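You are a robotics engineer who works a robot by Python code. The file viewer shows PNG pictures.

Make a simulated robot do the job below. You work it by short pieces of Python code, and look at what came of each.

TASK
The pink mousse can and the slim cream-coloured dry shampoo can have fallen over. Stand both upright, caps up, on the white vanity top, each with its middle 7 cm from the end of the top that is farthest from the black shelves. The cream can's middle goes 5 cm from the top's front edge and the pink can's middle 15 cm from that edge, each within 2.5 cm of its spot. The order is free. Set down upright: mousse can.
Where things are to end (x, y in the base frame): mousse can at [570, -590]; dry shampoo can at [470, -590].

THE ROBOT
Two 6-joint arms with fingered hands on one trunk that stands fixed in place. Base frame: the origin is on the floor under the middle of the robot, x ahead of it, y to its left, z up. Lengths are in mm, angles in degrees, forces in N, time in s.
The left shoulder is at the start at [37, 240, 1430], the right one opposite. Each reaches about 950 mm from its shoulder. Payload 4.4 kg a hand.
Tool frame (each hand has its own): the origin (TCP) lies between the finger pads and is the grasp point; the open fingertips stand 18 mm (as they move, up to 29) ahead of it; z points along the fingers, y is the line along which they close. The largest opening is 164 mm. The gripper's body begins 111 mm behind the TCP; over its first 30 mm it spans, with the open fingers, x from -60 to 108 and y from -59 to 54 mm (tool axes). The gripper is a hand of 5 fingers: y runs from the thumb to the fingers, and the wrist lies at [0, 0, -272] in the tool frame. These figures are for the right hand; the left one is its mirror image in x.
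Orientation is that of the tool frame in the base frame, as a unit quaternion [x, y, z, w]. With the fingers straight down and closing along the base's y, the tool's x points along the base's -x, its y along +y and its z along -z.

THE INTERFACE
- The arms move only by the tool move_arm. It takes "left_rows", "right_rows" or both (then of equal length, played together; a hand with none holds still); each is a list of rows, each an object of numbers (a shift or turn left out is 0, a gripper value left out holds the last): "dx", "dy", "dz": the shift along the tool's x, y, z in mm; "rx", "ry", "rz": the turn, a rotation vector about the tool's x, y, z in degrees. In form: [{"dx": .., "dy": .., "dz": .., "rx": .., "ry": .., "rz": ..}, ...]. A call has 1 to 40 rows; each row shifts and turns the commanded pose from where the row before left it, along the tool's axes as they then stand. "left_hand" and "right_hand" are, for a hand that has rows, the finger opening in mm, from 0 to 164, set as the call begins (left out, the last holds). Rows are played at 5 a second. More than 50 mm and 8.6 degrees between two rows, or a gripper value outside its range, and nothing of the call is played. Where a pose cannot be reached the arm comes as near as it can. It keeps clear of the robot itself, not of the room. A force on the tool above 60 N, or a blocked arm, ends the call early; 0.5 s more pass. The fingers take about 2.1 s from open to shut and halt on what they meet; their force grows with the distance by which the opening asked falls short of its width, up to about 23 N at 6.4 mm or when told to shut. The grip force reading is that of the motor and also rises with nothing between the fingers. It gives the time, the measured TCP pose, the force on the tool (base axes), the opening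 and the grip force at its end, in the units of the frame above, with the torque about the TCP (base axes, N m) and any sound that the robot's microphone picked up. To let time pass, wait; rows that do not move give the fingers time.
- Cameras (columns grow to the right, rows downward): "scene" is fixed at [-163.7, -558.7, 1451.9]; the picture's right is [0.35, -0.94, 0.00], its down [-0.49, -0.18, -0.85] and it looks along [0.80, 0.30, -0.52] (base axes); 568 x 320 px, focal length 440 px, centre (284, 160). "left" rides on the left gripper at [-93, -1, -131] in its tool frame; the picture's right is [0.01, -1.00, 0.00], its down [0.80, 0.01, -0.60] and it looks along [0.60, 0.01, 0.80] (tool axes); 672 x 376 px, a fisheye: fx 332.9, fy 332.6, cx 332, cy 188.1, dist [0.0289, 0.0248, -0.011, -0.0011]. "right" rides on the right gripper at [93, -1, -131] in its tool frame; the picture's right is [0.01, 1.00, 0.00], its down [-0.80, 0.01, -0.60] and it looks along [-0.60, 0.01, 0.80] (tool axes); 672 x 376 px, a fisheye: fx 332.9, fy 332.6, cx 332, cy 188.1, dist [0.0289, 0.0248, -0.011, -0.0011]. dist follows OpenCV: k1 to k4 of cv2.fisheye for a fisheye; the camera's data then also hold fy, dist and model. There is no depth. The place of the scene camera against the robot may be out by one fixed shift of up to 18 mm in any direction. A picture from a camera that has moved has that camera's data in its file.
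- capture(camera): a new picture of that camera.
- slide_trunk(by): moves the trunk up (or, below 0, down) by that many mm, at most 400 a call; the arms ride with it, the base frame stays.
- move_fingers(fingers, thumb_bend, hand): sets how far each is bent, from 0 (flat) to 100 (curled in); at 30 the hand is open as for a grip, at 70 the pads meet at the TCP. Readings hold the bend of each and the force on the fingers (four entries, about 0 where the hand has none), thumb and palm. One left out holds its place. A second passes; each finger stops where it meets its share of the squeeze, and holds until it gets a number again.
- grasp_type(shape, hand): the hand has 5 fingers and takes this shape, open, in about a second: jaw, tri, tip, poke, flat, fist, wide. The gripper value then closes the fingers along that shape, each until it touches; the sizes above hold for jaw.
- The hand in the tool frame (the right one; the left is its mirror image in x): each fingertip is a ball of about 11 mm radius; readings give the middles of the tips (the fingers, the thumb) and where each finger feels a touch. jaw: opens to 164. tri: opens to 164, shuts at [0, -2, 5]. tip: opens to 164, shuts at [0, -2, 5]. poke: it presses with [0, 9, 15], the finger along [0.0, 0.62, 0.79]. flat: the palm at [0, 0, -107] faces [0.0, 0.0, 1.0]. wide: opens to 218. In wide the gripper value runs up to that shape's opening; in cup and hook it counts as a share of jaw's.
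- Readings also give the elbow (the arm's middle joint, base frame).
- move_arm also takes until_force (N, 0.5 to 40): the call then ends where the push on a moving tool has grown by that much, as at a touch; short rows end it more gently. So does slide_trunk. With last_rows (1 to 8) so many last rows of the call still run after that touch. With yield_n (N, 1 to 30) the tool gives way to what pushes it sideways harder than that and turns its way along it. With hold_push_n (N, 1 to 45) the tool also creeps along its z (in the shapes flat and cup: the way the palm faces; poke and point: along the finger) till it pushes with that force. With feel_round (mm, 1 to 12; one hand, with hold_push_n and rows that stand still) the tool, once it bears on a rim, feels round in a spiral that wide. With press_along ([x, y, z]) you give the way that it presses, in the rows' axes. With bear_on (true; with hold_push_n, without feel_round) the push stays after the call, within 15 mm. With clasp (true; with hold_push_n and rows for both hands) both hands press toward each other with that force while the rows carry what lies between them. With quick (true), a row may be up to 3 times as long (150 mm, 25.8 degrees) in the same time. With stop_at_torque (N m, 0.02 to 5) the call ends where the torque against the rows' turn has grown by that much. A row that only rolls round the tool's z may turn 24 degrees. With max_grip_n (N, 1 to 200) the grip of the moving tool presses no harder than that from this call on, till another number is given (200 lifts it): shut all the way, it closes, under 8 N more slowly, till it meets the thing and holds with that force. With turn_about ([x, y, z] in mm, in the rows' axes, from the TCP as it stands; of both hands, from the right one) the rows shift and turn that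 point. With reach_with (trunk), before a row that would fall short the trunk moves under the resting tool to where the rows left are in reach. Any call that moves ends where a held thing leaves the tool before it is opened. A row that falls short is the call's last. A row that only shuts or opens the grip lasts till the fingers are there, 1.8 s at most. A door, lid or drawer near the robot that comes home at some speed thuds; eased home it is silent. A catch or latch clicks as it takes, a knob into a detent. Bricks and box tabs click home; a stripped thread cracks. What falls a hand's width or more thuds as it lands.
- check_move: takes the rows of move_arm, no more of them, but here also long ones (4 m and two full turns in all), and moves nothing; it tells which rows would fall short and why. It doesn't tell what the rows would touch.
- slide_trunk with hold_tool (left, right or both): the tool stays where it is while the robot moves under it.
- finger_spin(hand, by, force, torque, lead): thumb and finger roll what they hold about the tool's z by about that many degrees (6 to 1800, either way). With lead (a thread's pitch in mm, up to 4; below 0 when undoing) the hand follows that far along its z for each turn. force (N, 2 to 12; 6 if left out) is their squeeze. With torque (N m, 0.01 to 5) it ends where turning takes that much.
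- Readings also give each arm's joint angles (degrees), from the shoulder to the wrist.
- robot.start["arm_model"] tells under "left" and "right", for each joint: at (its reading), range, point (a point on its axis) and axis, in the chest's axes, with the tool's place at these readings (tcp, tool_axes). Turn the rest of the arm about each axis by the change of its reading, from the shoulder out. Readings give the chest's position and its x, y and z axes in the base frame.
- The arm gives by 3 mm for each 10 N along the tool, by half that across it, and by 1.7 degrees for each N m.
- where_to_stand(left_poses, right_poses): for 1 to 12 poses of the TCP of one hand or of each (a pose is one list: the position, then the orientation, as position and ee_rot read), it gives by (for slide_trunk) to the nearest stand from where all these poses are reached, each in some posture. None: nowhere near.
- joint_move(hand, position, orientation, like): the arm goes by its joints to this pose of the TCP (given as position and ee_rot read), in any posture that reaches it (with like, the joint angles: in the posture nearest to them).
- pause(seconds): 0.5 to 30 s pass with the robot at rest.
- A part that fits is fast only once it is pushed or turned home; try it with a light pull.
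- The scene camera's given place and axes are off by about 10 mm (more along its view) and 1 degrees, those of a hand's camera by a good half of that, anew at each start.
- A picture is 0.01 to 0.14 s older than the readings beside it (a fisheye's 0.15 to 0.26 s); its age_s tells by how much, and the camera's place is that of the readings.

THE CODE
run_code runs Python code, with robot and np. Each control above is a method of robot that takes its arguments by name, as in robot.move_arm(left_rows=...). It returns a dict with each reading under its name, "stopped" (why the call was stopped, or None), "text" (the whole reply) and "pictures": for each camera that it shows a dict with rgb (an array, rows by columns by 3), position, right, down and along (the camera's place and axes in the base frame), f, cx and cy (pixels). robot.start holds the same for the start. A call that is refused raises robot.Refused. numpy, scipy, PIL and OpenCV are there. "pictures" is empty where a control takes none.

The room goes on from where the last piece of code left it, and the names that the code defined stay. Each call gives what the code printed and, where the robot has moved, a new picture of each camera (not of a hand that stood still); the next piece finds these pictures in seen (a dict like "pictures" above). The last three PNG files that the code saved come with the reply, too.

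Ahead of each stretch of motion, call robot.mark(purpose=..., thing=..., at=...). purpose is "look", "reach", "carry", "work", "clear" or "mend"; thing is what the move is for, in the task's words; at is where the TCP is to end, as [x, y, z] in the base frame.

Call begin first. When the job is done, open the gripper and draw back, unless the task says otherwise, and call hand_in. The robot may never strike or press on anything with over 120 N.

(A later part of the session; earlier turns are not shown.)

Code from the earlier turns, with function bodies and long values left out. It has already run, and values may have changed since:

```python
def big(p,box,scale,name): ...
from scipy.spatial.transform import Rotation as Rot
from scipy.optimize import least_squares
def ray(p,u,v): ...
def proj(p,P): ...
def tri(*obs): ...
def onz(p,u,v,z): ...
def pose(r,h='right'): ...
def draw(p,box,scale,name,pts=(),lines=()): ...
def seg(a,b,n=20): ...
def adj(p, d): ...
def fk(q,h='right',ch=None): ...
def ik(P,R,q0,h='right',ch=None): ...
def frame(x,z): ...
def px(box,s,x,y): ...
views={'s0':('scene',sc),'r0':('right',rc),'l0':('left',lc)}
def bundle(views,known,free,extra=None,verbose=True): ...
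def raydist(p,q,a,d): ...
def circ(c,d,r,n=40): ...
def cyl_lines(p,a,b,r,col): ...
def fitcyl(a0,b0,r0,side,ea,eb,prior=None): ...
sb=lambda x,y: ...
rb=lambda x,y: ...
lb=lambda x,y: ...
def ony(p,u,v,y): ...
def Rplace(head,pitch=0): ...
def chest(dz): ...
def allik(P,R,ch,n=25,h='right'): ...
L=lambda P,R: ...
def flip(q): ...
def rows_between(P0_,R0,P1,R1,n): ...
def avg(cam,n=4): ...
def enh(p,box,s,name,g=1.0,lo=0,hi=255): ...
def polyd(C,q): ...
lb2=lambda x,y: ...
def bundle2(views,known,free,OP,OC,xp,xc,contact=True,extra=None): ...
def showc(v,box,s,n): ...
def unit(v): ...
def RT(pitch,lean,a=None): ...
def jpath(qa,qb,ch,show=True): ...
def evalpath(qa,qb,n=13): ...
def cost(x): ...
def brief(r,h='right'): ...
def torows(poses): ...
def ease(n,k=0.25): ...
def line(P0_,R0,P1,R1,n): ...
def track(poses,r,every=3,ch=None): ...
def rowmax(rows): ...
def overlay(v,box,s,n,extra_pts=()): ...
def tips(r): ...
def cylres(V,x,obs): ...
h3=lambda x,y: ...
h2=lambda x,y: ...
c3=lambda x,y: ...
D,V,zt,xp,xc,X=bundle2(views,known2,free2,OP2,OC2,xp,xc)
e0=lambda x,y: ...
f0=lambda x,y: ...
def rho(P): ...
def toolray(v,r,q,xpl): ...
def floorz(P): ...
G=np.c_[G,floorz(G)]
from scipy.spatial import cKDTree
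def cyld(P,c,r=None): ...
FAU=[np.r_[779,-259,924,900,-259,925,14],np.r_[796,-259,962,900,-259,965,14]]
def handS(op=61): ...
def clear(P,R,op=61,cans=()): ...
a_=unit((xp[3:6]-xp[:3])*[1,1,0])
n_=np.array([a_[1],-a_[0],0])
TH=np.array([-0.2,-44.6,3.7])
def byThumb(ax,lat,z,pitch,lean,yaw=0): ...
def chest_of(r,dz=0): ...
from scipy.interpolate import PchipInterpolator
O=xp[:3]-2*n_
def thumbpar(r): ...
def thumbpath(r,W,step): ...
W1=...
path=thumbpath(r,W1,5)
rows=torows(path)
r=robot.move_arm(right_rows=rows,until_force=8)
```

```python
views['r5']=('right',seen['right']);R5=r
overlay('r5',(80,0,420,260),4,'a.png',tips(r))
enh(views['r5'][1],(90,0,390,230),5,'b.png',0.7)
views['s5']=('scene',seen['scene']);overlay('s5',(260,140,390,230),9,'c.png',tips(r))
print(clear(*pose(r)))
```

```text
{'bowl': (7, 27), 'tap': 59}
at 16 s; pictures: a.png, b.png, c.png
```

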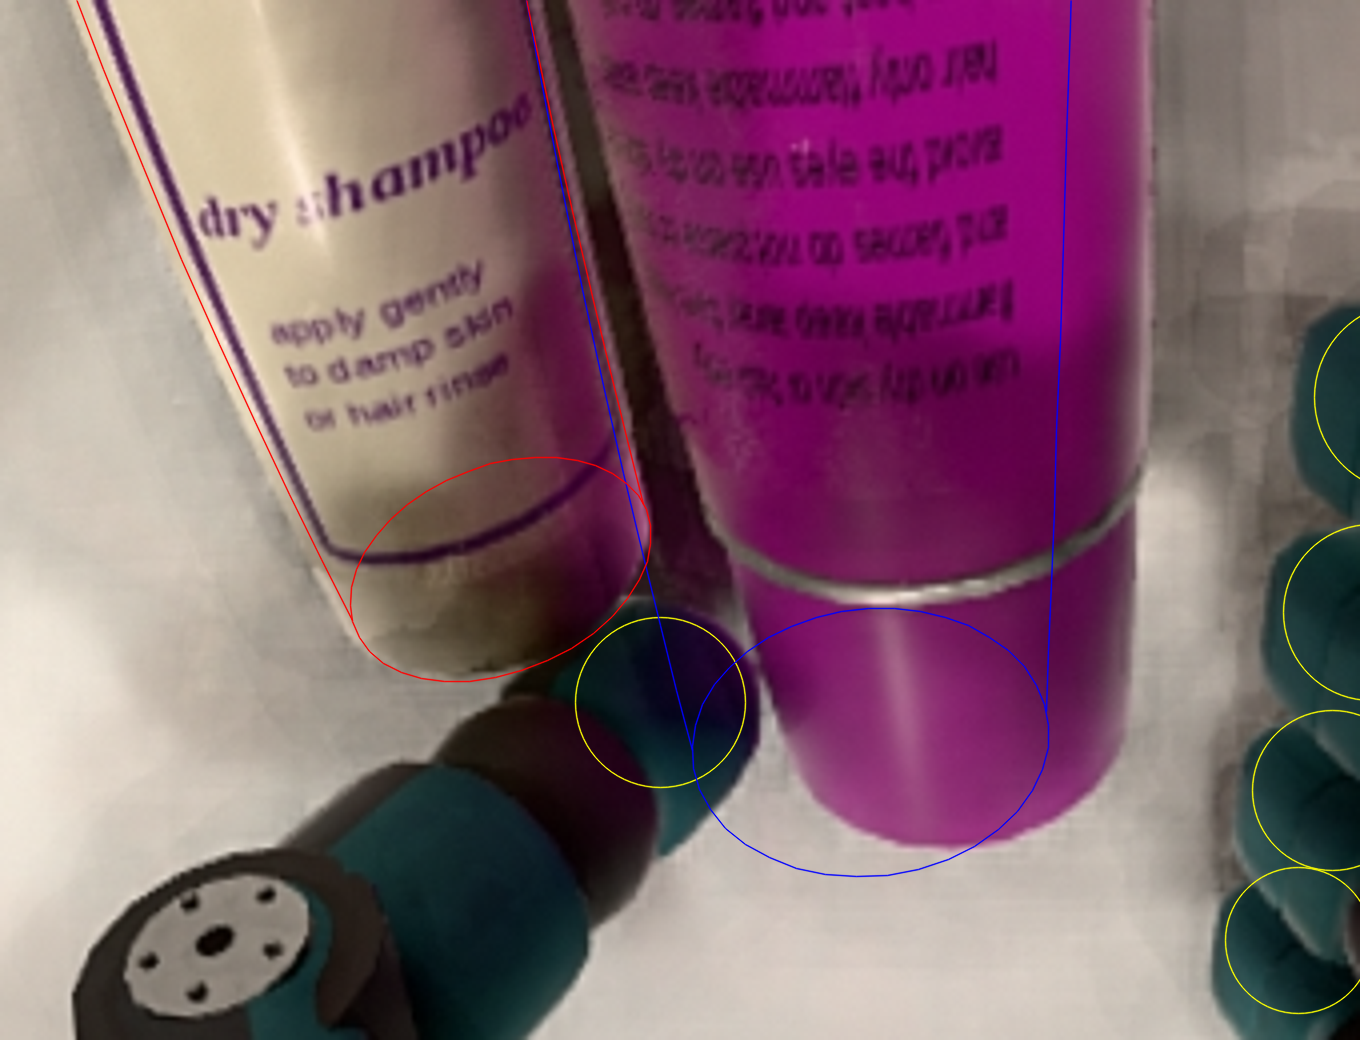

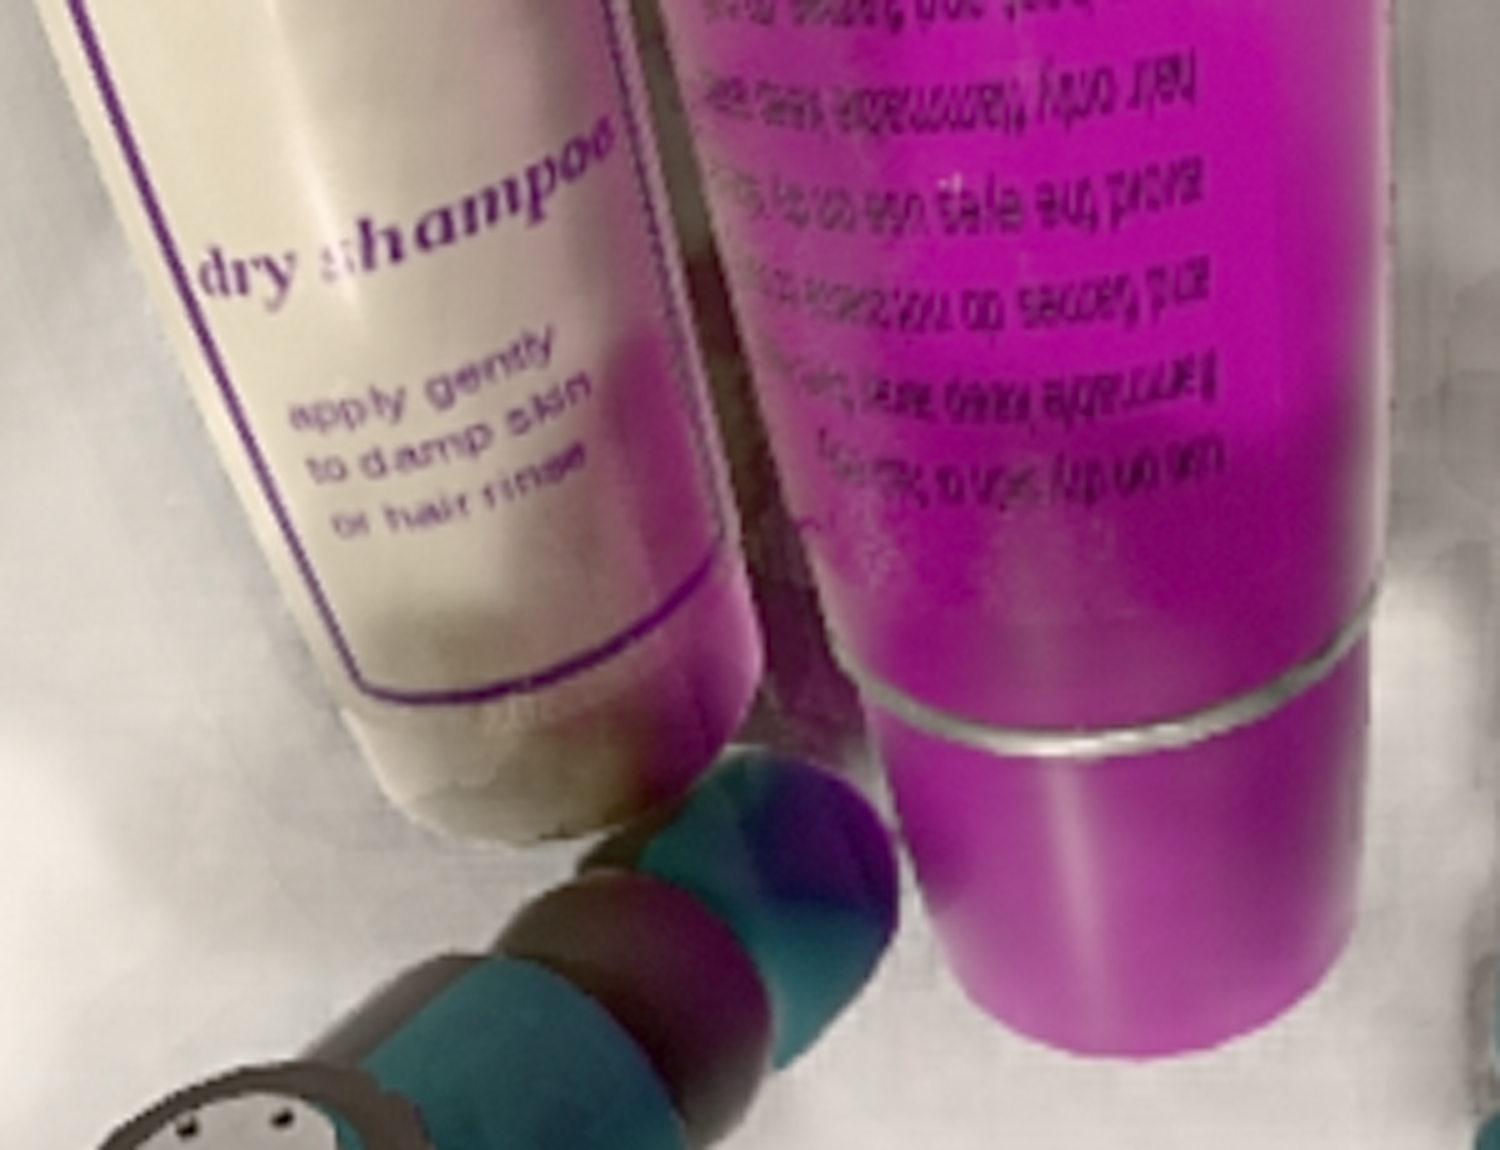

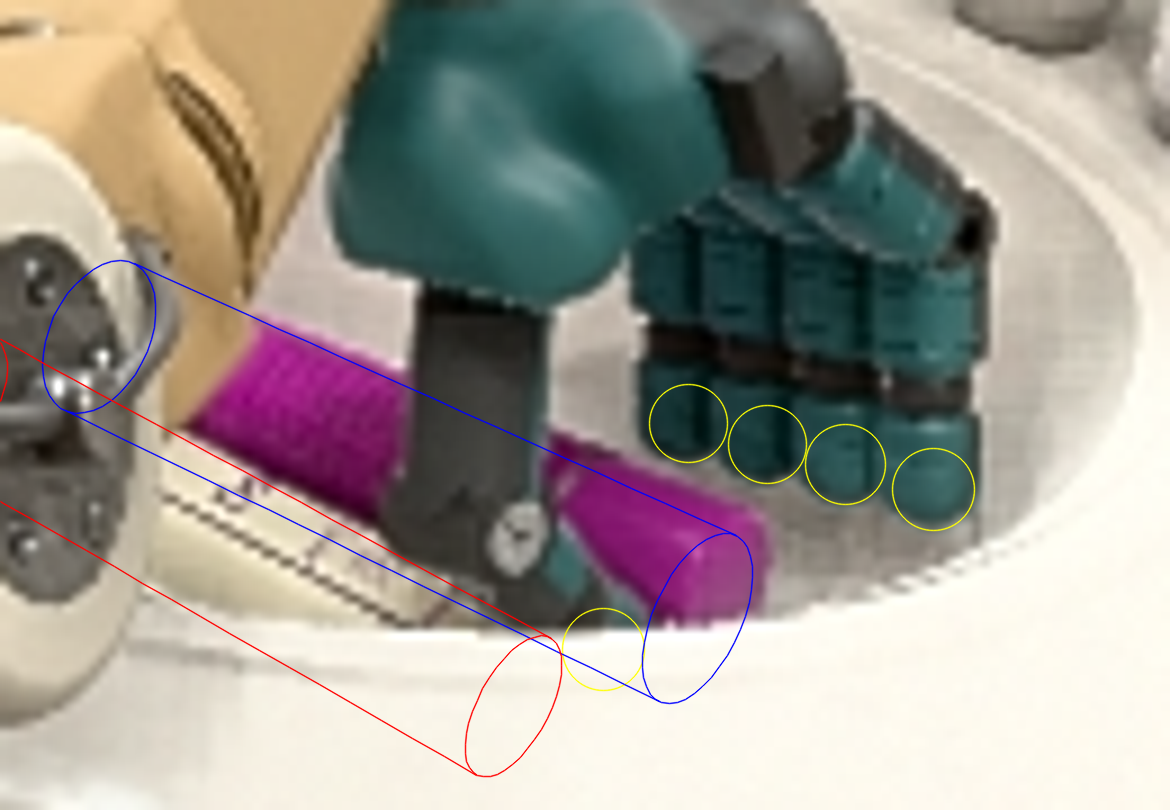

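```python
def handS(op=61):
    T=[];yt=-(op/2+14);yf=op/2+11
    for s in np.linspace(0,1,5): T.append([0,yt+(-72-yt)*s,3.7+(-58-3.7)*s,14.5+5*s,0])
    T+=[[0,-55,-90,17,0]]
    for k,x in enumerate((43,14,-14,-43)):
        for s in np.linspace(0,1,5): T.append([x,yf+(69-yf)*s,6+(-60-6)*s,12.5+4*s,1])
        T+=[[x,56,-85,15,1],[x,42,-110,17,1]]
    T+=[[93,0,-131,22,2],[35,25,-135,30,2],[-35,25,-135,30,2],[30,-29,-130,30,2],[-25,-20,-130,32,2]]
    return np.array(T)
_f0=floorz
def floorz(P): return _f0(P)+np.interp(rho(P),[.55,.72,.9,1],[0,8,8,0])
G[:,2]=floorz(G);GT=cKDTree(G)
print(clear(*pose(r)))
xc2=xc.copy();xc2[:3]-=2*n_;xc2[3:6]-=2*n_
def pinkat(ax,lat):
    # pink can pivoting about its base, touching the thumb
    b=xp[3:6]-2*n_+6*a_;T=O+ax*a_+(lat+38)*n_;T[2]=xp[2]+4-0.06*ax;d=unit(b-T);return np.r_[b-d*220,b,24,44]
def byThumb(ax,lat,z,pitch,lean,yaw=0,op=61):
    R=Rot.from_euler('z',yaw,degrees=True)*RT(pitch,lean);T=O+ax*a_+lat*n_;T[2]=z
    return T-R.apply([0,-(op/2+14),3.7]),R
W2=[(12,-17,797,19,16,5),(16,-12,797,19,16,8),(28,-9,796,17,15,9),(50,-9,794,11,11,9),(72,-9,791,5,8,9)]
q=np.array(r['right_joint angles'])
for w in W2:
    P,R=byThumb(*w,op=58);q,e=ik(P,R,q,ch=chest_of(r));pk=pinkat(w[0],w[1]);H=handS(58);Wp=P+R.apply(H[:,:3])
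    print(w,P,clear(P,R,58,cans=(('cream',xc2),)),'fing-pink',(cyld(Wp,pk)-H[:,3])[[6,13,20,27]],q[3:],round(e,1),'tips z',Wp[[6,13,20,27],2],'pink yaw',round(np.degrees(np.arctan2(pk[4]-pk[1],pk[3]-pk[0])-np.arctan2(a_[1],a_[0])),1))
```

```text
{'bowl': (1, 27), 'tap': 59}
(12, -17, 797, 19, 16, 5) [ 675.  -378.8  812.2] {'bowl': (10, 27), 'tap': 60, 'cream': np.float64(-0.6)} fing-pink [10.8  9.6 10.7 29.4] [ 57.4  -8.3 -91.2  22.6] 0.0 tips z [804.3 813.4 822.2 831.2] pink yaw 5.6
(16, -12, 797, 19, 16, 8) [ 681.6 -374.9  812.2] {'bowl': (11, 27), 'tap': 55, 'cream': np.float64(0.2)} fing-pink [ 9.9  9.5 10.3 25.1] [ 57.   -8.  -89.9  19.9] 0.0 tips z [804.3 813.4 822.2 831.2] pink yaw 7.1
(28, -9, 796, 17, 15, 9) [ 689.3 -364.4  810.5] {'bowl': (13, 27), 'tap': 45, 'cream': np.float64(0.6)} fing-pink [10.   9.5  9.9 16.4] [ 54.5  -5.4 -88.9  18.8] 0.0 tips z [803.2 811.4 819.3 827.5] pink yaw 8.4
(50, -9, 794, 11, 11, 9) [ 698.4 -344.6  805.8] {'bowl': (10, 27), 'tap': 31, 'cream': np.float64(0.6)} fing-pink [10.   9.2  8.8  8.6] [ 46.9   2.6 -87.3  17. ] 0.0 tips z [799.6 805.  810.2 815.7] pink yaw 9.4
(72, -9, 791, 5, 8, 9) [ 707.2 -324.8  800.6] {'bowl': (6, 27), 'tap': 18, 'cream': np.float64(-0.3)} fing-pink [10.5  9.4  8.2  7. ] [ 38.2  10.1 -84.3  14.9] 0.0 tips z [796.6 799.1 801.5 804. ] pink yaw 10.7
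at 16 s; pictures: none, as the robot has not moved
```

```python
def thumbpar(r):
    p,R=pose(r);T=p+R.apply(r['right_fingertips'][4]);return (T-O)@a_,(T-O)@n_,T[2]
def thumbpath(r,W,step,op=61):
    W=np.array(W,float);s=np.r_[0,np.cumsum(np.linalg.norm(np.diff(W[:,:3],axis=0),axis=1)+1.0*np.linalg.norm(np.diff(W[:,3:],axis=0),axis=1))]
    f=PchipInterpolator(s,W);n=int(np.ceil(s[-1]/step))
    return [pose(r)]+[byThumb(*f(t),op=op) for t in np.linspace(0,s[-1],n+1)[1:]]
print(thumbpar(r))
W2=[(10.6,-21.5,797,15,12,0.3),(12,-17,797,18,15,5),(16,-12,797,18,15,8),(28,-9,796,17,14,9),(50,-8.5,792.5,11,11,9.5),(69,-8,788.5,6,9,10)]
path=thumbpath(r,W2,5.5,58);rows=torows(path);print(len(rows),rowmax(rows));print([clear(P,R,58)['bowl'][0] for P,R in path],clear(*path[-1],58))
print(robot.check_move(right_rows=rows)['text'])
robot.mark(purpose='reach',thing='pink mousse can',at=[round(float(v)) for v in path[-1][0]])
r=robot.move_arm(right_rows=rows,right_hand=58,until_force=10);brief(r);print(thumbpar(r))
```

```text
(np.float64(10.969224818405085), np.float64(-24.15530909113596), np.float64(796.5595514547482))
17 (np.float64(5.262642682953839), np.float64(3.371770959667633))
[2, 6, 8, 9, 10, 11, 12, 13, 13, 12, 11, 10, 9, 8, 7, 6, 5, 5] {'bowl': (5, 27), 'tap': 21}
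every row is in reach
right fingertips at the last pose, as now bent (base frame): [[757.0, -296.0, 794.0], [750.0, -324.0, 797.0], [744.0, -351.0, 800.0], [737.0, -379.0, 803.0], [662.0, -319.0, 788.0]]
t 19.7 stopped None
  position [705.7, -327.5, 797.6]
  ee_rot [0.778, 0.622, 0.01, 0.093]
  force [0.7, 0.1, 0.5]
  torque [0.05, 0.07, 0.01]
  grip_width 57.3
  grasp_force 0.0
  bend [56.0, 56.0]
  finger forces [0.1, 0.1, 0.0, 0.0, 0.5, 0.1]
  fingertips [[42.6, 40.1, 5.8], [13.9, 40.0, 5.2], [-13.7, 40.0, 5.3], [-43.3, 40.1, 7.0], [0.4, -42.8, 2.5]]
  joint angles [51.6, 16.4, 0.0, 42.0, 9.0, -84.6, 14.5]
(np.float64(68.73166743354562), np.float64(-9.082830882514974), np.float64(788.3839164486167))
at 20 s; pictures: scene, right
```

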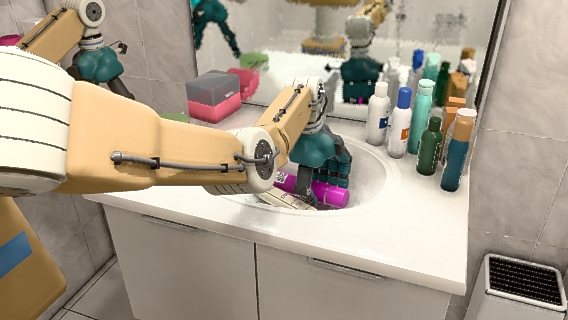

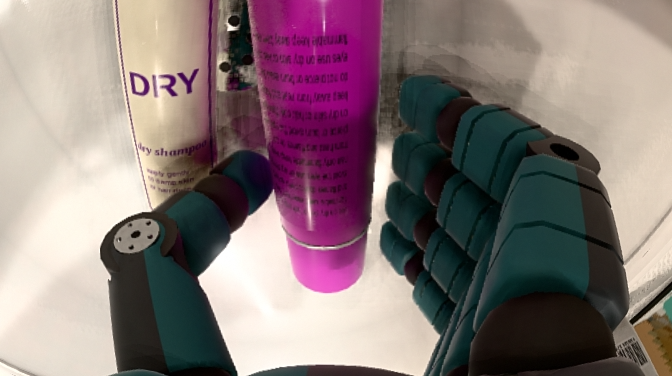

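```python
views['r6']=('right',seen['right']);views['s6']=('scene',seen['scene']);R6=r
def pinkmask(p):
    im=np.asarray(p['rgb']).astype(float);R_,G_,B_=im[...,0],im[...,1],im[...,2]
    return ((R_-G_)/(R_+G_+10)>0.3)&((B_-G_)/(B_+G_+10)>0.2)
def edges_rows(m,rows_):
    out=[]
    for v in rows_:
        u=np.flatnonzero(m[v])
        if len(u):
            runs=np.split(u,np.flatnonzero(np.diff(u)>12)+1);u=max(runs,key=len);out.append((v,u[0],u[-1]))
    return out
print(edges_rows(pinkmask(seen['right']),range(5,300,15)))
enh(seen['right'],(200,0,440,310),4,'a.png',0.8)
enh(seen['scene'],(250,150,370,220),10,'b.png')
```

```text
[(5, np.int64(252), np.int64(380)), (20, np.int64(255), np.int64(380)), (35, np.int64(258), np.int64(379)), (50, np.int64(258), np.int64(379)), (65, np.int64(259), np.int64(378)), (80, np.int64(263), np.int64(378)), (95, np.int64(265), np.int64(377)), (110, np.int64(268), np.int64(374)), (125, np.int64(258), np.int64(372)), (140, np.int64(248), np.int64(372)), (155, np.int64(257), np.int64(370)), (170, np.int64(252), np.int64(366)), (185, np.int64(263), np.int64(367)), (200, np.int64(286), np.int64(366)), (215, np.int64(286), np.int64(365)), (230, np.int64(292), np.int64(361)), (245, np.int64(314), np.int64(334)), (260, np.int64(294), np.int64(359)), (275, np.int64(298), np.int64(356)), (290, np.int64(315), np.int64(339))]
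at 20 s; pictures: a.png, b.png
```

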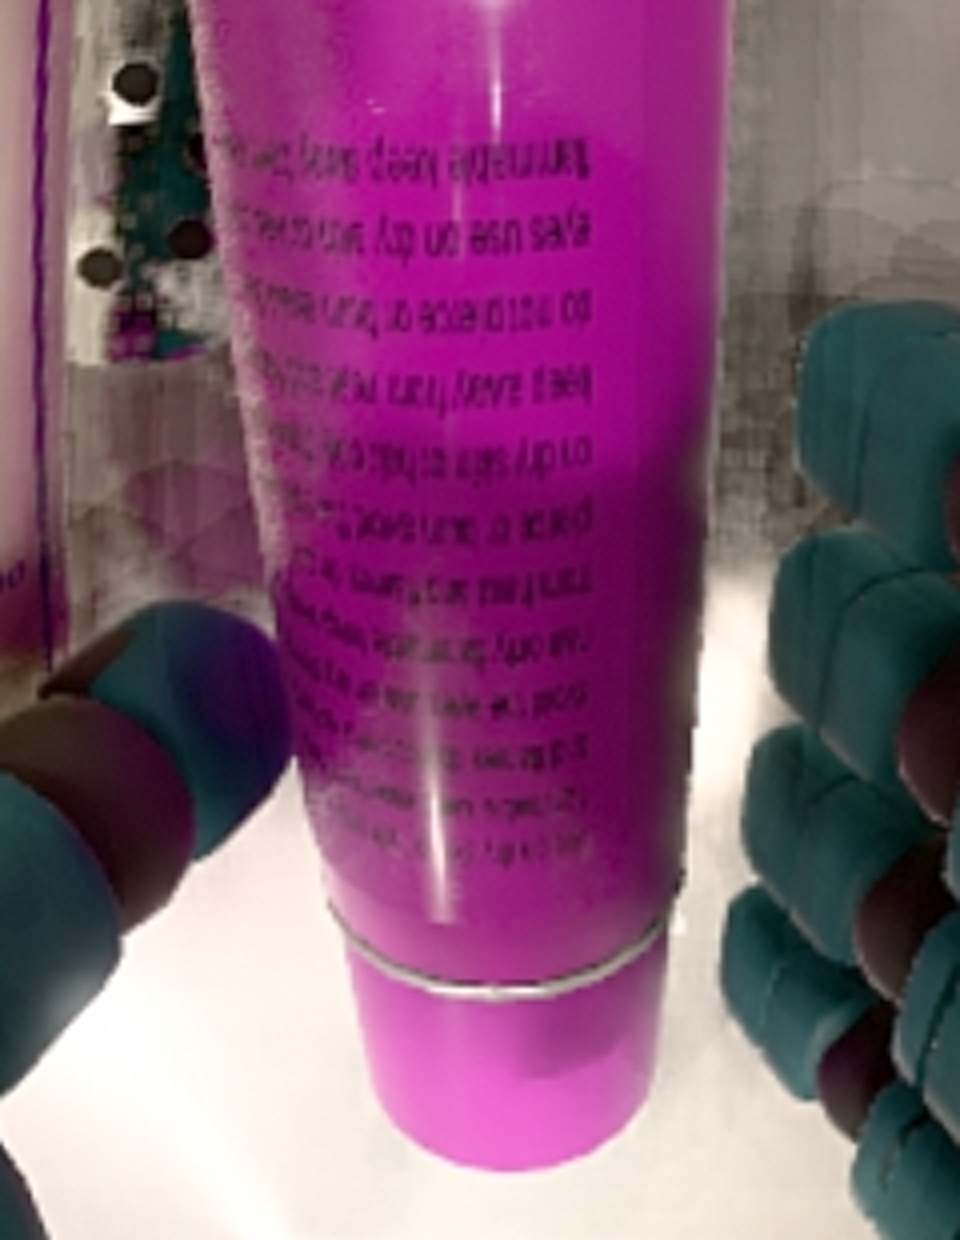

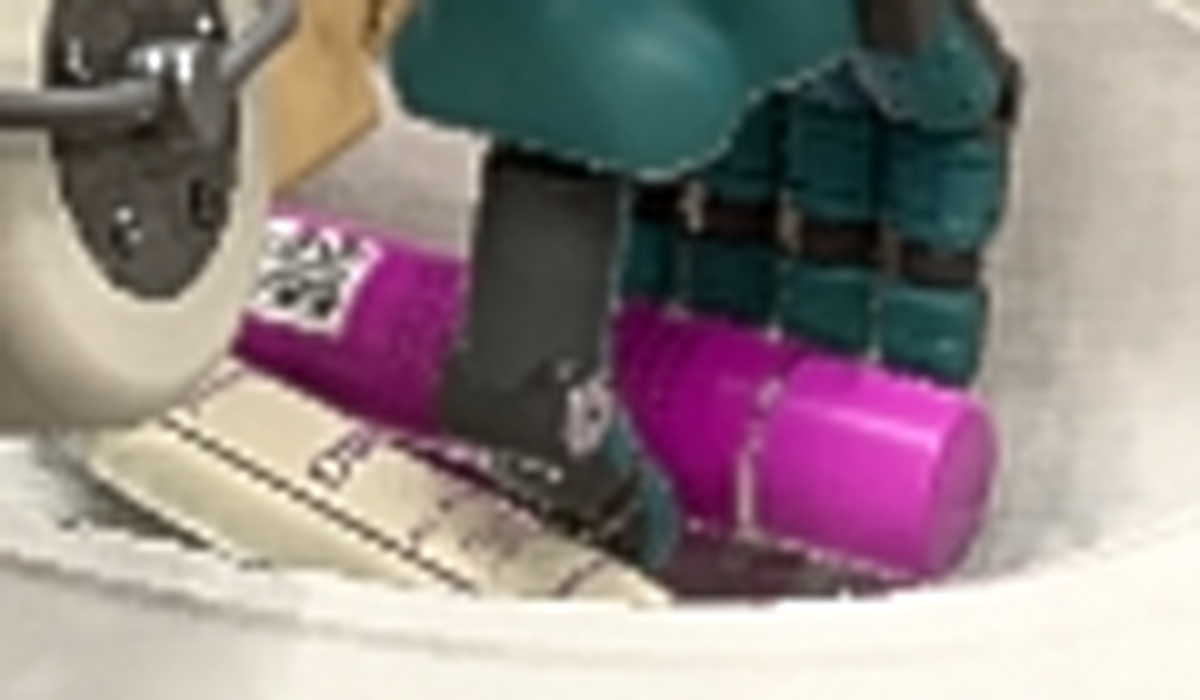

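```python
def getV(): return {k:adj(p,D[c]) for k,(c,p) in views.items()}
def fitcan(obs,x0,Ln,rad=None,w_r=0.5):
    V=getV()
    def f(x):
        return np.r_[cylres(V,x,obs)/.7,(np.linalg.norm(x[:3]-x[3:6])-Ln)/1,(x[6]-(rad or x0[6]))/w_r,(x[7]-x0[7])/1.5,(x[:6]-x0[:6])/60]
    s=least_squares(f,x0,loss='soft_l1');print('res',cylres(V,s.x,obs));return s.x
def intool(c,r):
    p,R=pose(r);a,b=R.inv().apply(c[:3]-p),R.inv().apply(c[3:6]-p);d=unit(b-a)
    print('tool: cap',a,'base',b,'at x=0',a-d*a[0]/d[0],'slope deg y,z',np.degrees(np.arctan(d[1:]/d[0])),'r',round(c[6],1));return a,b
h6=lambda x,y:(200+x/4,y/4);c6=lambda x,y:(250+x/10,150+y/10)
O6={'dcap':1.3,'side':[('r6',h6(*q)) for q in[(188,20),(215,230),(250,450),(303,790),(733,20),(722,300),(706,570),(690,800)]]+[('s6',c6(*q)) for q in[(290,207),(440,255),(690,315),(700,527)]],
 'capside':[('r6',h6(*q)) for q in[(352,980),(368,1070),(667,980),(658,1060)]]+[('s6',c6(*q)) for q in[(920,380),(800,548),(900,572)]],
 'cap':[('r6',h6(*q)) for q in[(512,1170),(420,1143),(610,1137)]]+[('s6',c6(*q)) for q in[(1000,455),(975,545),(925,500)]],
 'ring':[('r6',h6(*q)) for q in[(500,993),(380,962),(620,963)]]+[('s6',c6(*q)) for q in[(748,480),(768,395)]]}
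xp6=fitcan(O6,pinkat(69,-9),220,24);print(xp6);intool(xp6,r)
```

```text
res [ 0.1  0.3 -0.3  0.8  0.1  0.2  0.   0.1 -0.6 -1.   0.2 -0.2 -0.1  0.3  0.2 -0.4  0.9 -0.7 -1.4  0.   0.2  0.4  0.7  0.5 -0.2  0.3  0.1 -0.4 -0.3
  0.4]
[ 688.3 -396.8  796.1  726.3 -180.2  789.3   24.9   44.3]
tool: cap [-70.9  -2.5   8.4] base [148.2 -12.3  -8.6] at x=0 [ 0.  -5.7  2.9] slope deg y,z [-2.6 -4.4] r 24.9
at 20 s; pictures: none, as the robot has not moved
```

```python
r=robot.move_arm(right_rows=[{},{}],right_hand=30);brief(r);print(r['text'][-400:])
```

```text
t 20.9 stopped None
  position [704.9, -328.8, 797.0]
  ee_rot [0.774, 0.626, 0.01, 0.091]
  force [-1.6, -1.2, 0.1]
  torque [-0.03, 0.08, 0.34]
  grip_width 47.6
  grasp_force 22.9
  bend [59.0, 58.0]
  finger forces [0.1, 1.9, 10.4, 8.2, 22.8, 0.0]
  fingertips [[42.4, 34.7, 5.9], [14.1, 33.6, 4.8], [-14.1, 33.9, 6.2], [-42.6, 34.1, 6.3], [0.9, -35.9, 2.4]]
  joint angles [51.5, 16.4, 0.0, 42.0, 9.1, -84.6, 13.9]
8], [-14.8, 26.2, 4.7], [-43.0, 25.5, 4.7], [0.1, -24.8, 3.5]]
right_joint angles: [51.5, 16.4, 0.0, 42.0, 9.1, -84.6, 13.9]
right_elbow: [332.2, -289.2, 1087.2]
right joints allow a turn about the tool's z of: [150.0, -180.0]
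trunk travel left (down, up): [-525.0, 216.0]
chest position: [15.2, -0.7, 1272.1]
chest axes: [[0.9997, -0.0001, -0.0225], [0.0001, 1.0, 0.0005], [0.0225, -0.0005, 0.9997]]
at 21 s; pictures: scene, right
```

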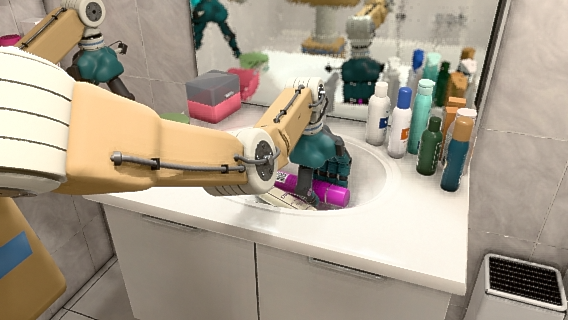

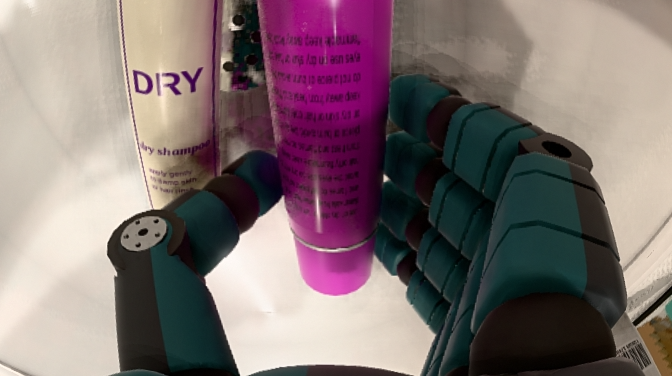

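```python
def Rdown(head): return frame([0,0,-1],[np.cos(np.radians(head)),np.sin(np.radians(head)),0])
ch=chest_of(r);q=np.array(r['right_joint angles'])
for hd in(-20,-30,-40,-50,-60,-75):
    qq,e=ik(np.array([570,-590,1025.]),Rdown(hd),[0,25,0,100,-50,-50,-10],ch=ch);print(hd,qq,round(e,1),fk(qq,ch=ch)[2][3])
BOT=[np.r_[706,-622,876,706,-622,1062,24],np.r_[755,-568,876,755,-568,1020,26],np.r_[800,-492,876,800,-492,1050,25],np.r_[843,-432,876,843,-432,1040,28]]
def flo(P):
    z=floorz(P);return np.where((P[:,0]<420)|(P[:,1]<-660),0,z)
def carryclear(P,R,can,op=48,others=()):
    H=handS(op);W=P+R.apply(H[:,:3]);rr=H[:,3]
    if can is not None:
        C=P+R.apply(np.linspace(can[0],can[1],10));Cr=np.r_[circ(C[0],C[-1]-C[0],can[2],12),circ(C[-1],C[-1]-C[0],can[2],12)]
        cf=(Cr[:,2]-flo(Cr)).min();W2=np.r_[W,C];r2=np.r_[rr,[can[2]]*10]
    else: cf=0;W2,r2=W,rr
    hb=np.where(flo(W)>0,GT.query(W)[0]*np.sign(W[:,2]-floorz(W))-rr,200).min()
    return dict(hand_top=round(hb),can_top=round(cf),tap=round(min((cyld(W2,f)-r2).min() for f in FAU)),bottles=round(min((cyld(W2,b)-r2).min() for b in BOT)),**{n:round((cyld(W2,c)-r2).min()) for n,c in others})
def spline(keys,n,k=0.2):
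    # keys: (P,R); smooth path through them, eased in time
    Ps=np.array([k_[0] for k_ in keys],float);Rs=Rot.concatenate([k_[1] for k_ in keys])
    dd=np.maximum(np.linalg.norm(np.diff(Ps,axis=0),axis=1)/4.0,np.degrees((Rs[:-1].inv()*Rs[1:]).magnitude()))
    s=np.r_[0,np.cumsum(dd)];s/=s[-1]
    from scipy.spatial.transform import RotationSpline
    fp=PchipInterpolator(s,Ps);fr=RotationSpline(s,Rs)
    return [(fp(t),fr(t)) for t in ease(n,k)]
canP=(np.array([-71,0,5.]),np.array([149,0,-5.]),25)
p0_,R0_=pose(r)
keys=[(p0_,R0_),(p0_+[-3,-2,25],R0_),(p0_+[-45,-18,95],R0_*Rot.from_euler('x',-8,degrees=True))]
path=spline(keys,8)
for P,R in path: print(P,carryclear(P,R,canP,others=(('cream',xc2),)))
track(path,r,4,ch)
```

```text
-20 [-12.8  54.    0.  107.  -42.6 -30.1   6. ] 0.0 [  -9.8 -528.9 1060.8]
-30 [ -8.3  45.8   0.  109.3 -39.1 -41.5  -7.1] 0.0 [   9.5 -496.7 1019.9]
-40 [ -2.9  37.2   0.  109.  -42.7 -51.7 -14.6] 0.0 [  39.1 -457.2  984.2]
-50 [  3.   29.6   0.  106.2 -49.7 -60.5 -18.4] 0.0 [  75.7 -417.1  960.8]
-60 [  9.2  23.8   0.  101.  -57.6 -68.6 -19.3] 0.0 [ 115.8 -382.9  951.3]
-75 [ 19.3  18.9   0.   89.  -67.6 -81.  -16.8] 0.0 [ 179.  -348.1  959.7]
[ 704.9 -328.8  797. ] {'hand_top': 5, 'can_top': -6, 'tap': 24, 'bottles': 60, 'cream': 0}
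[ 704.4 -329.3  804.8] {'hand_top': 11, 'can_top': 2, 'tap': 21, 'bottles': 60, 'cream': 5}
[ 702.3 -330.5  819.6] {'hand_top': 23, 'can_top': 16, 'tap': 17, 'bottles': 61, 'cream': 12}
[ 698.9 -332.4  834.1] {'hand_top': 35, 'can_top': 30, 'tap': 16, 'bottles': 64, 'cream': 18}
[ 693.3 -334.7  848.1] {'hand_top': 47, 'can_top': 44, 'tap': 16, 'bottles': 69, 'cream': 25}
[ 685.8 -337.6  861.7] {'hand_top': 57, 'can_top': 56, 'tap': 24, 'bottles': 77, 'cream': 33}
[ 676.4 -341.   874.7] {'hand_top': 66, 'can_top': 66, 'tap': 37, 'bottles': 87, 'cream': 42}
[ 665.8 -344.7  886.3] {'hand_top': 65, 'can_top': 73, 'tap': 53, 'bottles': 97, 'cream': 50}
[ 659.9 -346.8  892. ] {'hand_top': 62, 'can_top': 76, 'tap': 61, 'bottles': 100, 'cream': 55}
0 [ 704.9 -328.8  797. ] [ 52.   16.4   0.   41.    9.2 -84.5  13.7] 0.0 elbow [ 342.4 -293.2 1083.6]
4 [ 693.3 -334.7  848.1] [ 47.7  18.3   0.   57.5  10.2 -94.8  14.6] 0.0 elbow [ 325.5 -310.9 1065.1]
8 [ 659.9 -346.8  892. ] [  38.8   20.8    0.    80.    11.3 -102.5   16.4] 0.0 elbow [ 285.7 -338.2 1029.6]
max joint step [2.7 0.8 0.  6.8 0.4 3.  0.5]
at 21 s; pictures: none, as the robot has not moved
```

```python
keys=[(p0_,R0_),(p0_+[-4,-5,22],R0_),(p0_+[-24,-18,55],R0_*Rot.from_euler('x',-3,degrees=True)),(p0_+[-52,-38,105],R0_*Rot.from_euler('x',-10,degrees=True)*Rot.from_euler('y',-6,degrees=True))]
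path=spline(keys,9)
for P,R in path: print(P,carryclear(P,R,canP,others=(('cream',xc2),)))
rows=torows(path);print(rowmax(rows));print(robot.check_move(right_rows=rows)['text'][:60])
robot.mark(purpose='carry',thing='pink mousse can',at=[570,-590,1025])
r=robot.move_arm(right_rows=rows);brief(r)
```

```text
[ 704.9 -328.8  797. ] {'hand_top': 5, 'can_top': -6, 'tap': 24, 'bottles': 60, 'cream': 0}
[ 704.1 -330.2  804.4] {'hand_top': 10, 'can_top': 1, 'tap': 22, 'bottles': 60, 'cream': 4}
[ 701.2 -333.5  817.8] {'hand_top': 20, 'can_top': 13, 'tap': 20, 'bottles': 61, 'cream': 12}
[ 695.  -338.2  831.5] {'hand_top': 32, 'can_top': 24, 'tap': 24, 'bottles': 65, 'cream': 16}
[ 685.9 -343.6  844.3] {'hand_top': 43, 'can_top': 34, 'tap': 29, 'bottles': 73, 'cream': 20}
[ 677.7 -349.   857.4] {'hand_top': 51, 'can_top': 44, 'tap': 37, 'bottles': 81, 'cream': 27}
[ 670.1 -354.2  870.7] {'hand_top': 58, 'can_top': 54, 'tap': 48, 'bottles': 86, 'cream': 34}
[ 662.6 -359.6  884.1] {'hand_top': 58, 'can_top': 64, 'tap': 60, 'bottles': 92, 'cream': 41}
[ 656.2 -364.3  895.8] {'hand_top': 58, 'can_top': 73, 'tap': 71, 'bottles': 97, 'cream': 48}
[ 652.9 -366.8  902. ] {'hand_top': 58, 'can_top': 75, 'tap': 76, 'bottles': 99, 'cream': 52}
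(np.float64(16.593806724320586), np.float64(2.639036049160028))
every row is in reach
right fingertips at the last pose, as 
t 23.2 stopped None
  position [652.7, -365.4, 901.9]
  ee_rot [0.768, 0.611, 0.021, 0.194]
  force [0.5, -0.4, -2.3]
  torque [-0.09, 0.04, 0.01]
  grip_width 47.1
  grasp_force 23.0
  bend [59.0, 58.0]
  finger forces [0.9, 3.5, 10.5, 5.6, 20.8, 0.0]
  fingertips [[43.0, 32.7, 5.9], [14.2, 33.1, 7.1], [-14.1, 33.9, 6.2], [-42.5, 32.3, 6.4], [0.9, -35.9, 2.4]]
  joint angles [37.5, 19.4, 0.0, 83.5, 2.9, -104.2, 15.8]
at 23 s; pictures: scene, right
```

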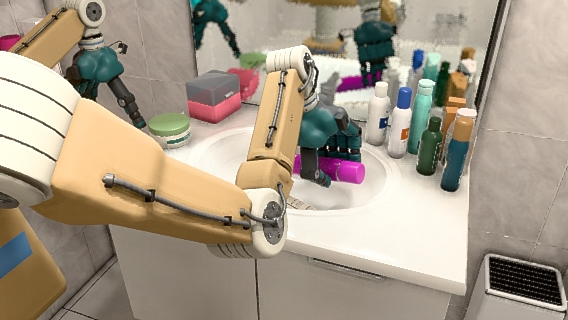

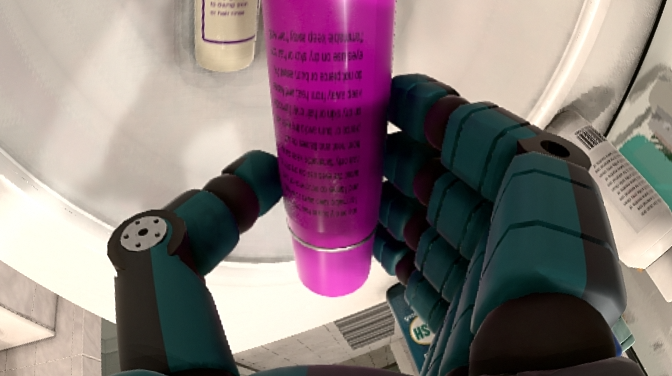

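```python
views['r7']=('right',seen['right']);views['s7']=('scene',seen['scene']);R7=r
enh(seen['right'],(200,0,440,310),4,'a.png',0.8)
enh(seen['scene'],(280,140,380,200),12,'b.png')
```

```text
at 23 s; pictures: a.png, b.png
```

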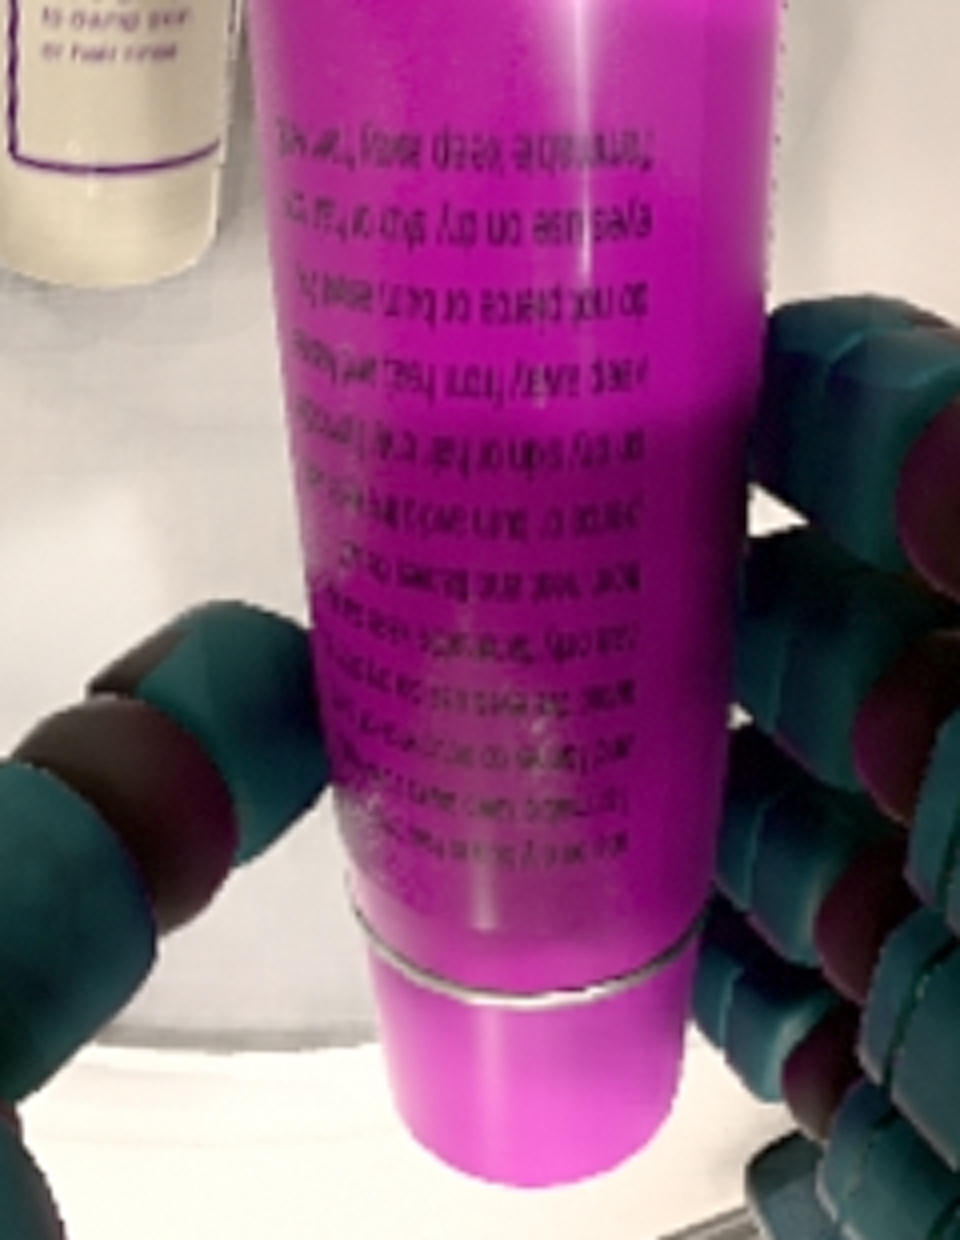

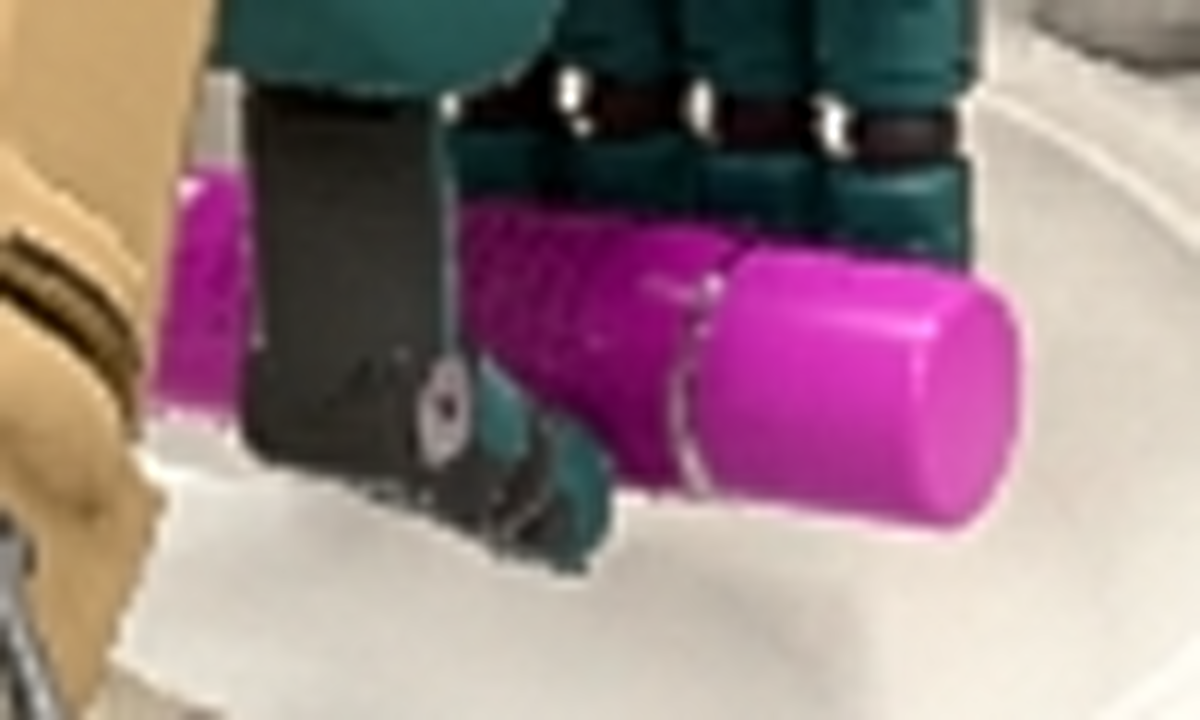

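```python
c7=lambda x,y:(280+x/12,140+y/12)
O7={'dcap':1.3,'side':[('r7',h6(*q)) for q in[(246,20),(268,230),(293,450),(337,810),(781,20),(769,280),(750,505),(728,715)]]+[('s7',c7(*q)) for q in[(215,168),(500,203),(650,222),(190,412),(640,488)]],
 'capside':[('r7',h6(*q)) for q in[(372,980),(388,1070),(684,1060)]]+[('s7',c7(*q)) for q in[(900,262),(760,503),(900,523)]],
 'cap':[('r7',h6(*q)) for q in[(535,1188),(440,1160),(635,1153)]]+[('s7',c7(*q)) for q in[(1023,380),(995,490),(912,420)]],
 'ring':[('r7',h6(*q)) for q in[(530,1002),(410,970),(650,969)]]+[('s7',c7(*q)) for q in[(682,410),(705,310)]]}
p7,Q7=pose(r)
xp7=fitcan(O7,np.r_[p7+Q7.apply([-71,0,8]),p7+Q7.apply([149,0,-8]),25,44.3],220,25);ca,cb=intool(xp7,r)
canP=(ca,cb,25)
def placepose(ca,cb,xy,zbase,head):
    # tool pose that has the can upright (cap up) with its base centre at xy,zbase
    up=unit(ca-cb);Rt=frame(up,np.array([0,0,1.])-up*up[2]);Rw=frame([0,0,1],[np.cos(np.radians(head)),np.sin(np.radians(head)),0])
    R=Rw*Rt.inv();return np.r_[xy,zbase]-R.apply(cb),R
Pp,Rp=placepose(ca,cb,[570,-590],zt+22,-42);print(Pp,Rp.apply([0,0,1])*100,Rp.apply(unit(ca-cb))*100)
rv=(Q7.inv()*Rp).as_rotvec();print(np.degrees(rv))
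keys=[(p7,Q7),(np.array([615,-420,985.]),Q7*Rot.from_rotvec(rv*.33)),(np.array([578,-515,1058.]),Q7*Rot.from_rotvec(rv*.75)),(Pp,Rp)]
path=spline(keys,20)
for P,R in path[::2]: print(P,carryclear(P,R,canP))
track(path,r,3,chest_of(r));rows=torows(path);print(rowmax(rows));print(robot.check_move(right_rows=rows)['text'][:200])
```

```text
res [ 0.3 -0.1 -0.3  0.5 -0.2  0.6  0.2 -0.5 -0.5  0.1  0.4 -0.1 -0.5  0.3 -0.3  0.1  0.7 -0.4 -0.8 -0.2 -0.   0.5  0.3 -0.1 -0.2 -0.   0.1  0.2 -0.2
 -0.5]
tool: cap [-72.    0.1   4.4] base [147.7  -6.5  -5.5] at x=0 [ 0.  -2.1  1.2] slope deg y,z [-1.7 -2.6] r 24.8
[ 570.5 -587.7 1046.2] [ 74.2 -66.8   4.5] [ -0.   0. 100.]
[-38.8 -61.7 -50.4]
[ 652.7 -365.4  901.9] {'hand_top': 58, 'can_top': 76, 'tap': 75, 'bottles': 101}
[ 646.3 -372.8  916.4] {'hand_top': 60, 'can_top': 83, 'tap': 86, 'bottles': 106}
[ 634.9 -387.6  942.1] {'hand_top': 61, 'can_top': 89, 'tap': 103, 'bottles': 114}
[ 621.7 -407.9  970.8] {'hand_top': 67, 'can_top': 104, 'tap': 123, 'bottles': 120}
[ 609.7 -430.2  996.4] {'hand_top': 86, 'can_top': 116, 'tap': 147, 'bottles': 120}
[ 597.5 -455.  1023.7] {'hand_top': 114, 'can_top': 100, 'tap': 177, 'bottles': 114}
[ 586.5 -482.1 1046.7] {'hand_top': 116, 'can_top': 51, 'tap': 213, 'bottles': 115}
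[ 578.7 -511.2 1057.8] {'hand_top': 103, 'can_top': 30, 'tap': 241, 'bottles': 113}
[ 573.9 -543.1 1056.9] {'hand_top': 80, 'can_top': 27, 'tap': 263, 'bottles': 103}
[ 571.3 -571.6 1051.7] {'hand_top': 59, 'can_top': 22, 'tap': 284, 'bottles': 91}
[ 570.5 -587.7 1046.2] {'hand_top': 46, 'can_top': 18, 'tap': 296, 'bottles': 83}
0 [ 652.7 -365.4  901.9] [  37.7   19.4    0.    83.1    2.9 -104.4   15.7] 0.0 elbow [ 281.5 -330.8 1022.4]
3 [ 641.2 -379.2  928. ] [  35.9   18.2    0.    89.7   -5.  -106.9    9.2] 0.0 elbow [ 272.6 -325.8 1012.6]
6 [ 621.7 -407.9  970.8] [  31.9   16.2    0.   100.   -18.7 -106.8   -4.3] 0.0 elbow [ 251.5 -319.4  993.5]
9 [ 603.5 -442.3 1010.1] [  26.2   15.9    0.   108.9  -29.  -100.9  -17.1] 0.0 elbow [ 220.1 -323.7  973.7]
12 [ 586.5 -482.1 1046.7] [ 19.   19.5   0.  116.  -33.3 -91.2 -25.5] 0.0 elbow [ 177.7 -351.   960.3]
15 [ 576.2 -526.7 1057.9] [  9.2  26.3   0.  117.6 -35.4 -75.8 -25.8] 0.0 elbow [ 116.6 -396.1  958.1]
18 [ 571.3 -571.6 1051.7] [  0.7  34.1   0.  113.  -41.3 -59.6 -17.9] 0.0 elbow [  62.4 -440.3  974.3]
20 [ 570.5 -587.7 1046.2] [ -1.5  36.4   0.  109.9 -45.6 -54.  -13.1] 0.0 elbow [  48.3 -452.   981.5]
max joint step [3.5 2.9 0.  3.5 4.7 6.  4.7]
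(np.float64(19.561377369901464), np.float64(5.213412076473569))
every row is in reach
right fingertips at the last pose, as now bent (base frame): [[599.0, -568.0, 1004.0], [598.0, -568.0, 1033.0], [597.0, -567.0, 1061.0], [594.0, -567.0, 1090.0], [548.0, -616.0,
at 23 s; pictures: scene
```

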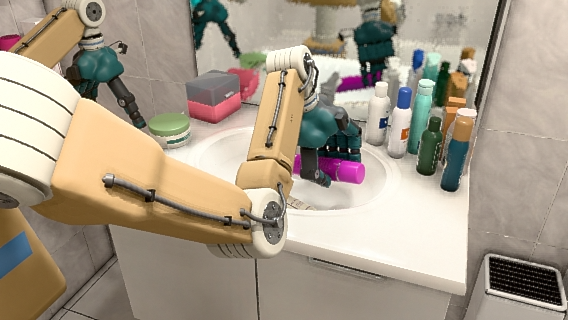

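```python
keys=[(p7,Q7),(np.array([615,-420,988.]),Q7*Rot.from_rotvec(rv*.33)),(np.array([578,-515,1064.]),Q7*Rot.from_rotvec(rv*.75)),(Pp,Rp)]
path=spline(keys,18);rows=torows(path);print(rowmax(rows))
robot.mark(purpose='carry',thing='pink mousse can',at=[570,-588,1024])
r=robot.move_arm(right_rows=rows);brief(r)
```

```text
(np.float64(22.117387405138558), np.float64(5.780087302177239))
t 27.1 stopped None
  position [572.2, -589.4, 1042.9]
  ee_rot [0.26, 0.642, -0.246, 0.678]
  force [0.7, 0.2, -2.0]
  torque [0.0, 0.0, 0.02]
  grip_width 47.0
  grasp_force 23.1
  bend [59.0, 58.0]
  finger forces [1.4, 4.1, 10.3, 4.5, 20.2, 0.1]
  fingertips [[43.0, 32.7, 5.9], [14.2, 33.1, 7.1], [-14.1, 33.4, 6.0], [-42.5, 32.3, 6.4], [0.9, -35.9, 2.4]]
  joint angles [-1.3, 35.8, 0.0, 109.2, -46.3, -53.4, -12.5]
at 27 s; pictures: scene, right
```

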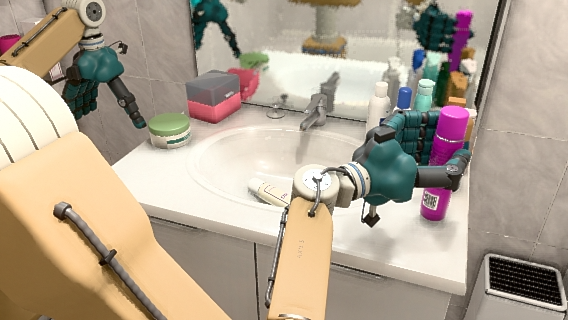

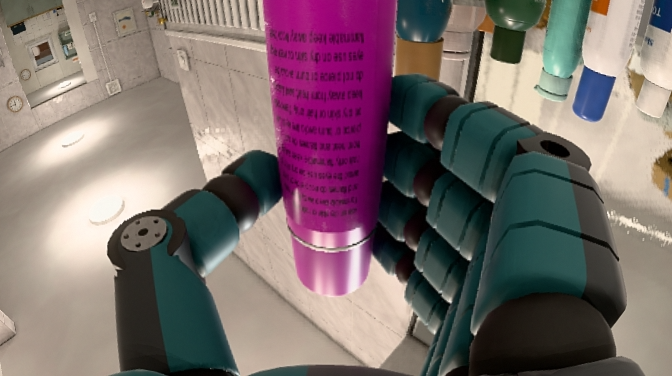

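```python
views['r8']=('right',seen['right']);views['s8']=('scene',seen['scene']);R8=r
p8,Q8=pose(r);A8,B8=p8+Q8.apply(ca),p8+Q8.apply(cb);print(A8,B8)
V=getV()
draw(V['s8'],(390,90,500,240),7,'a.png',lines=cyl_lines(V['s8'],A8,B8,25,(0,0,255))+[(circ(np.array([570,-590,zt]),np.array([0,0,1.]),25),(0,160,0))])
enh(seen['scene'],(390,90,500,240),7,'b.png')
draw(V['r8'],(200,0,440,310),4,'c.png',lines=cyl_lines(V['r8'],A8,B8,25,(0,255,255)))
```

```text
[ 571.6 -592.3 1115. ] [ 571.9 -590.6  895. ]
at 27 s; pictures: a.png, b.png, c.png
```

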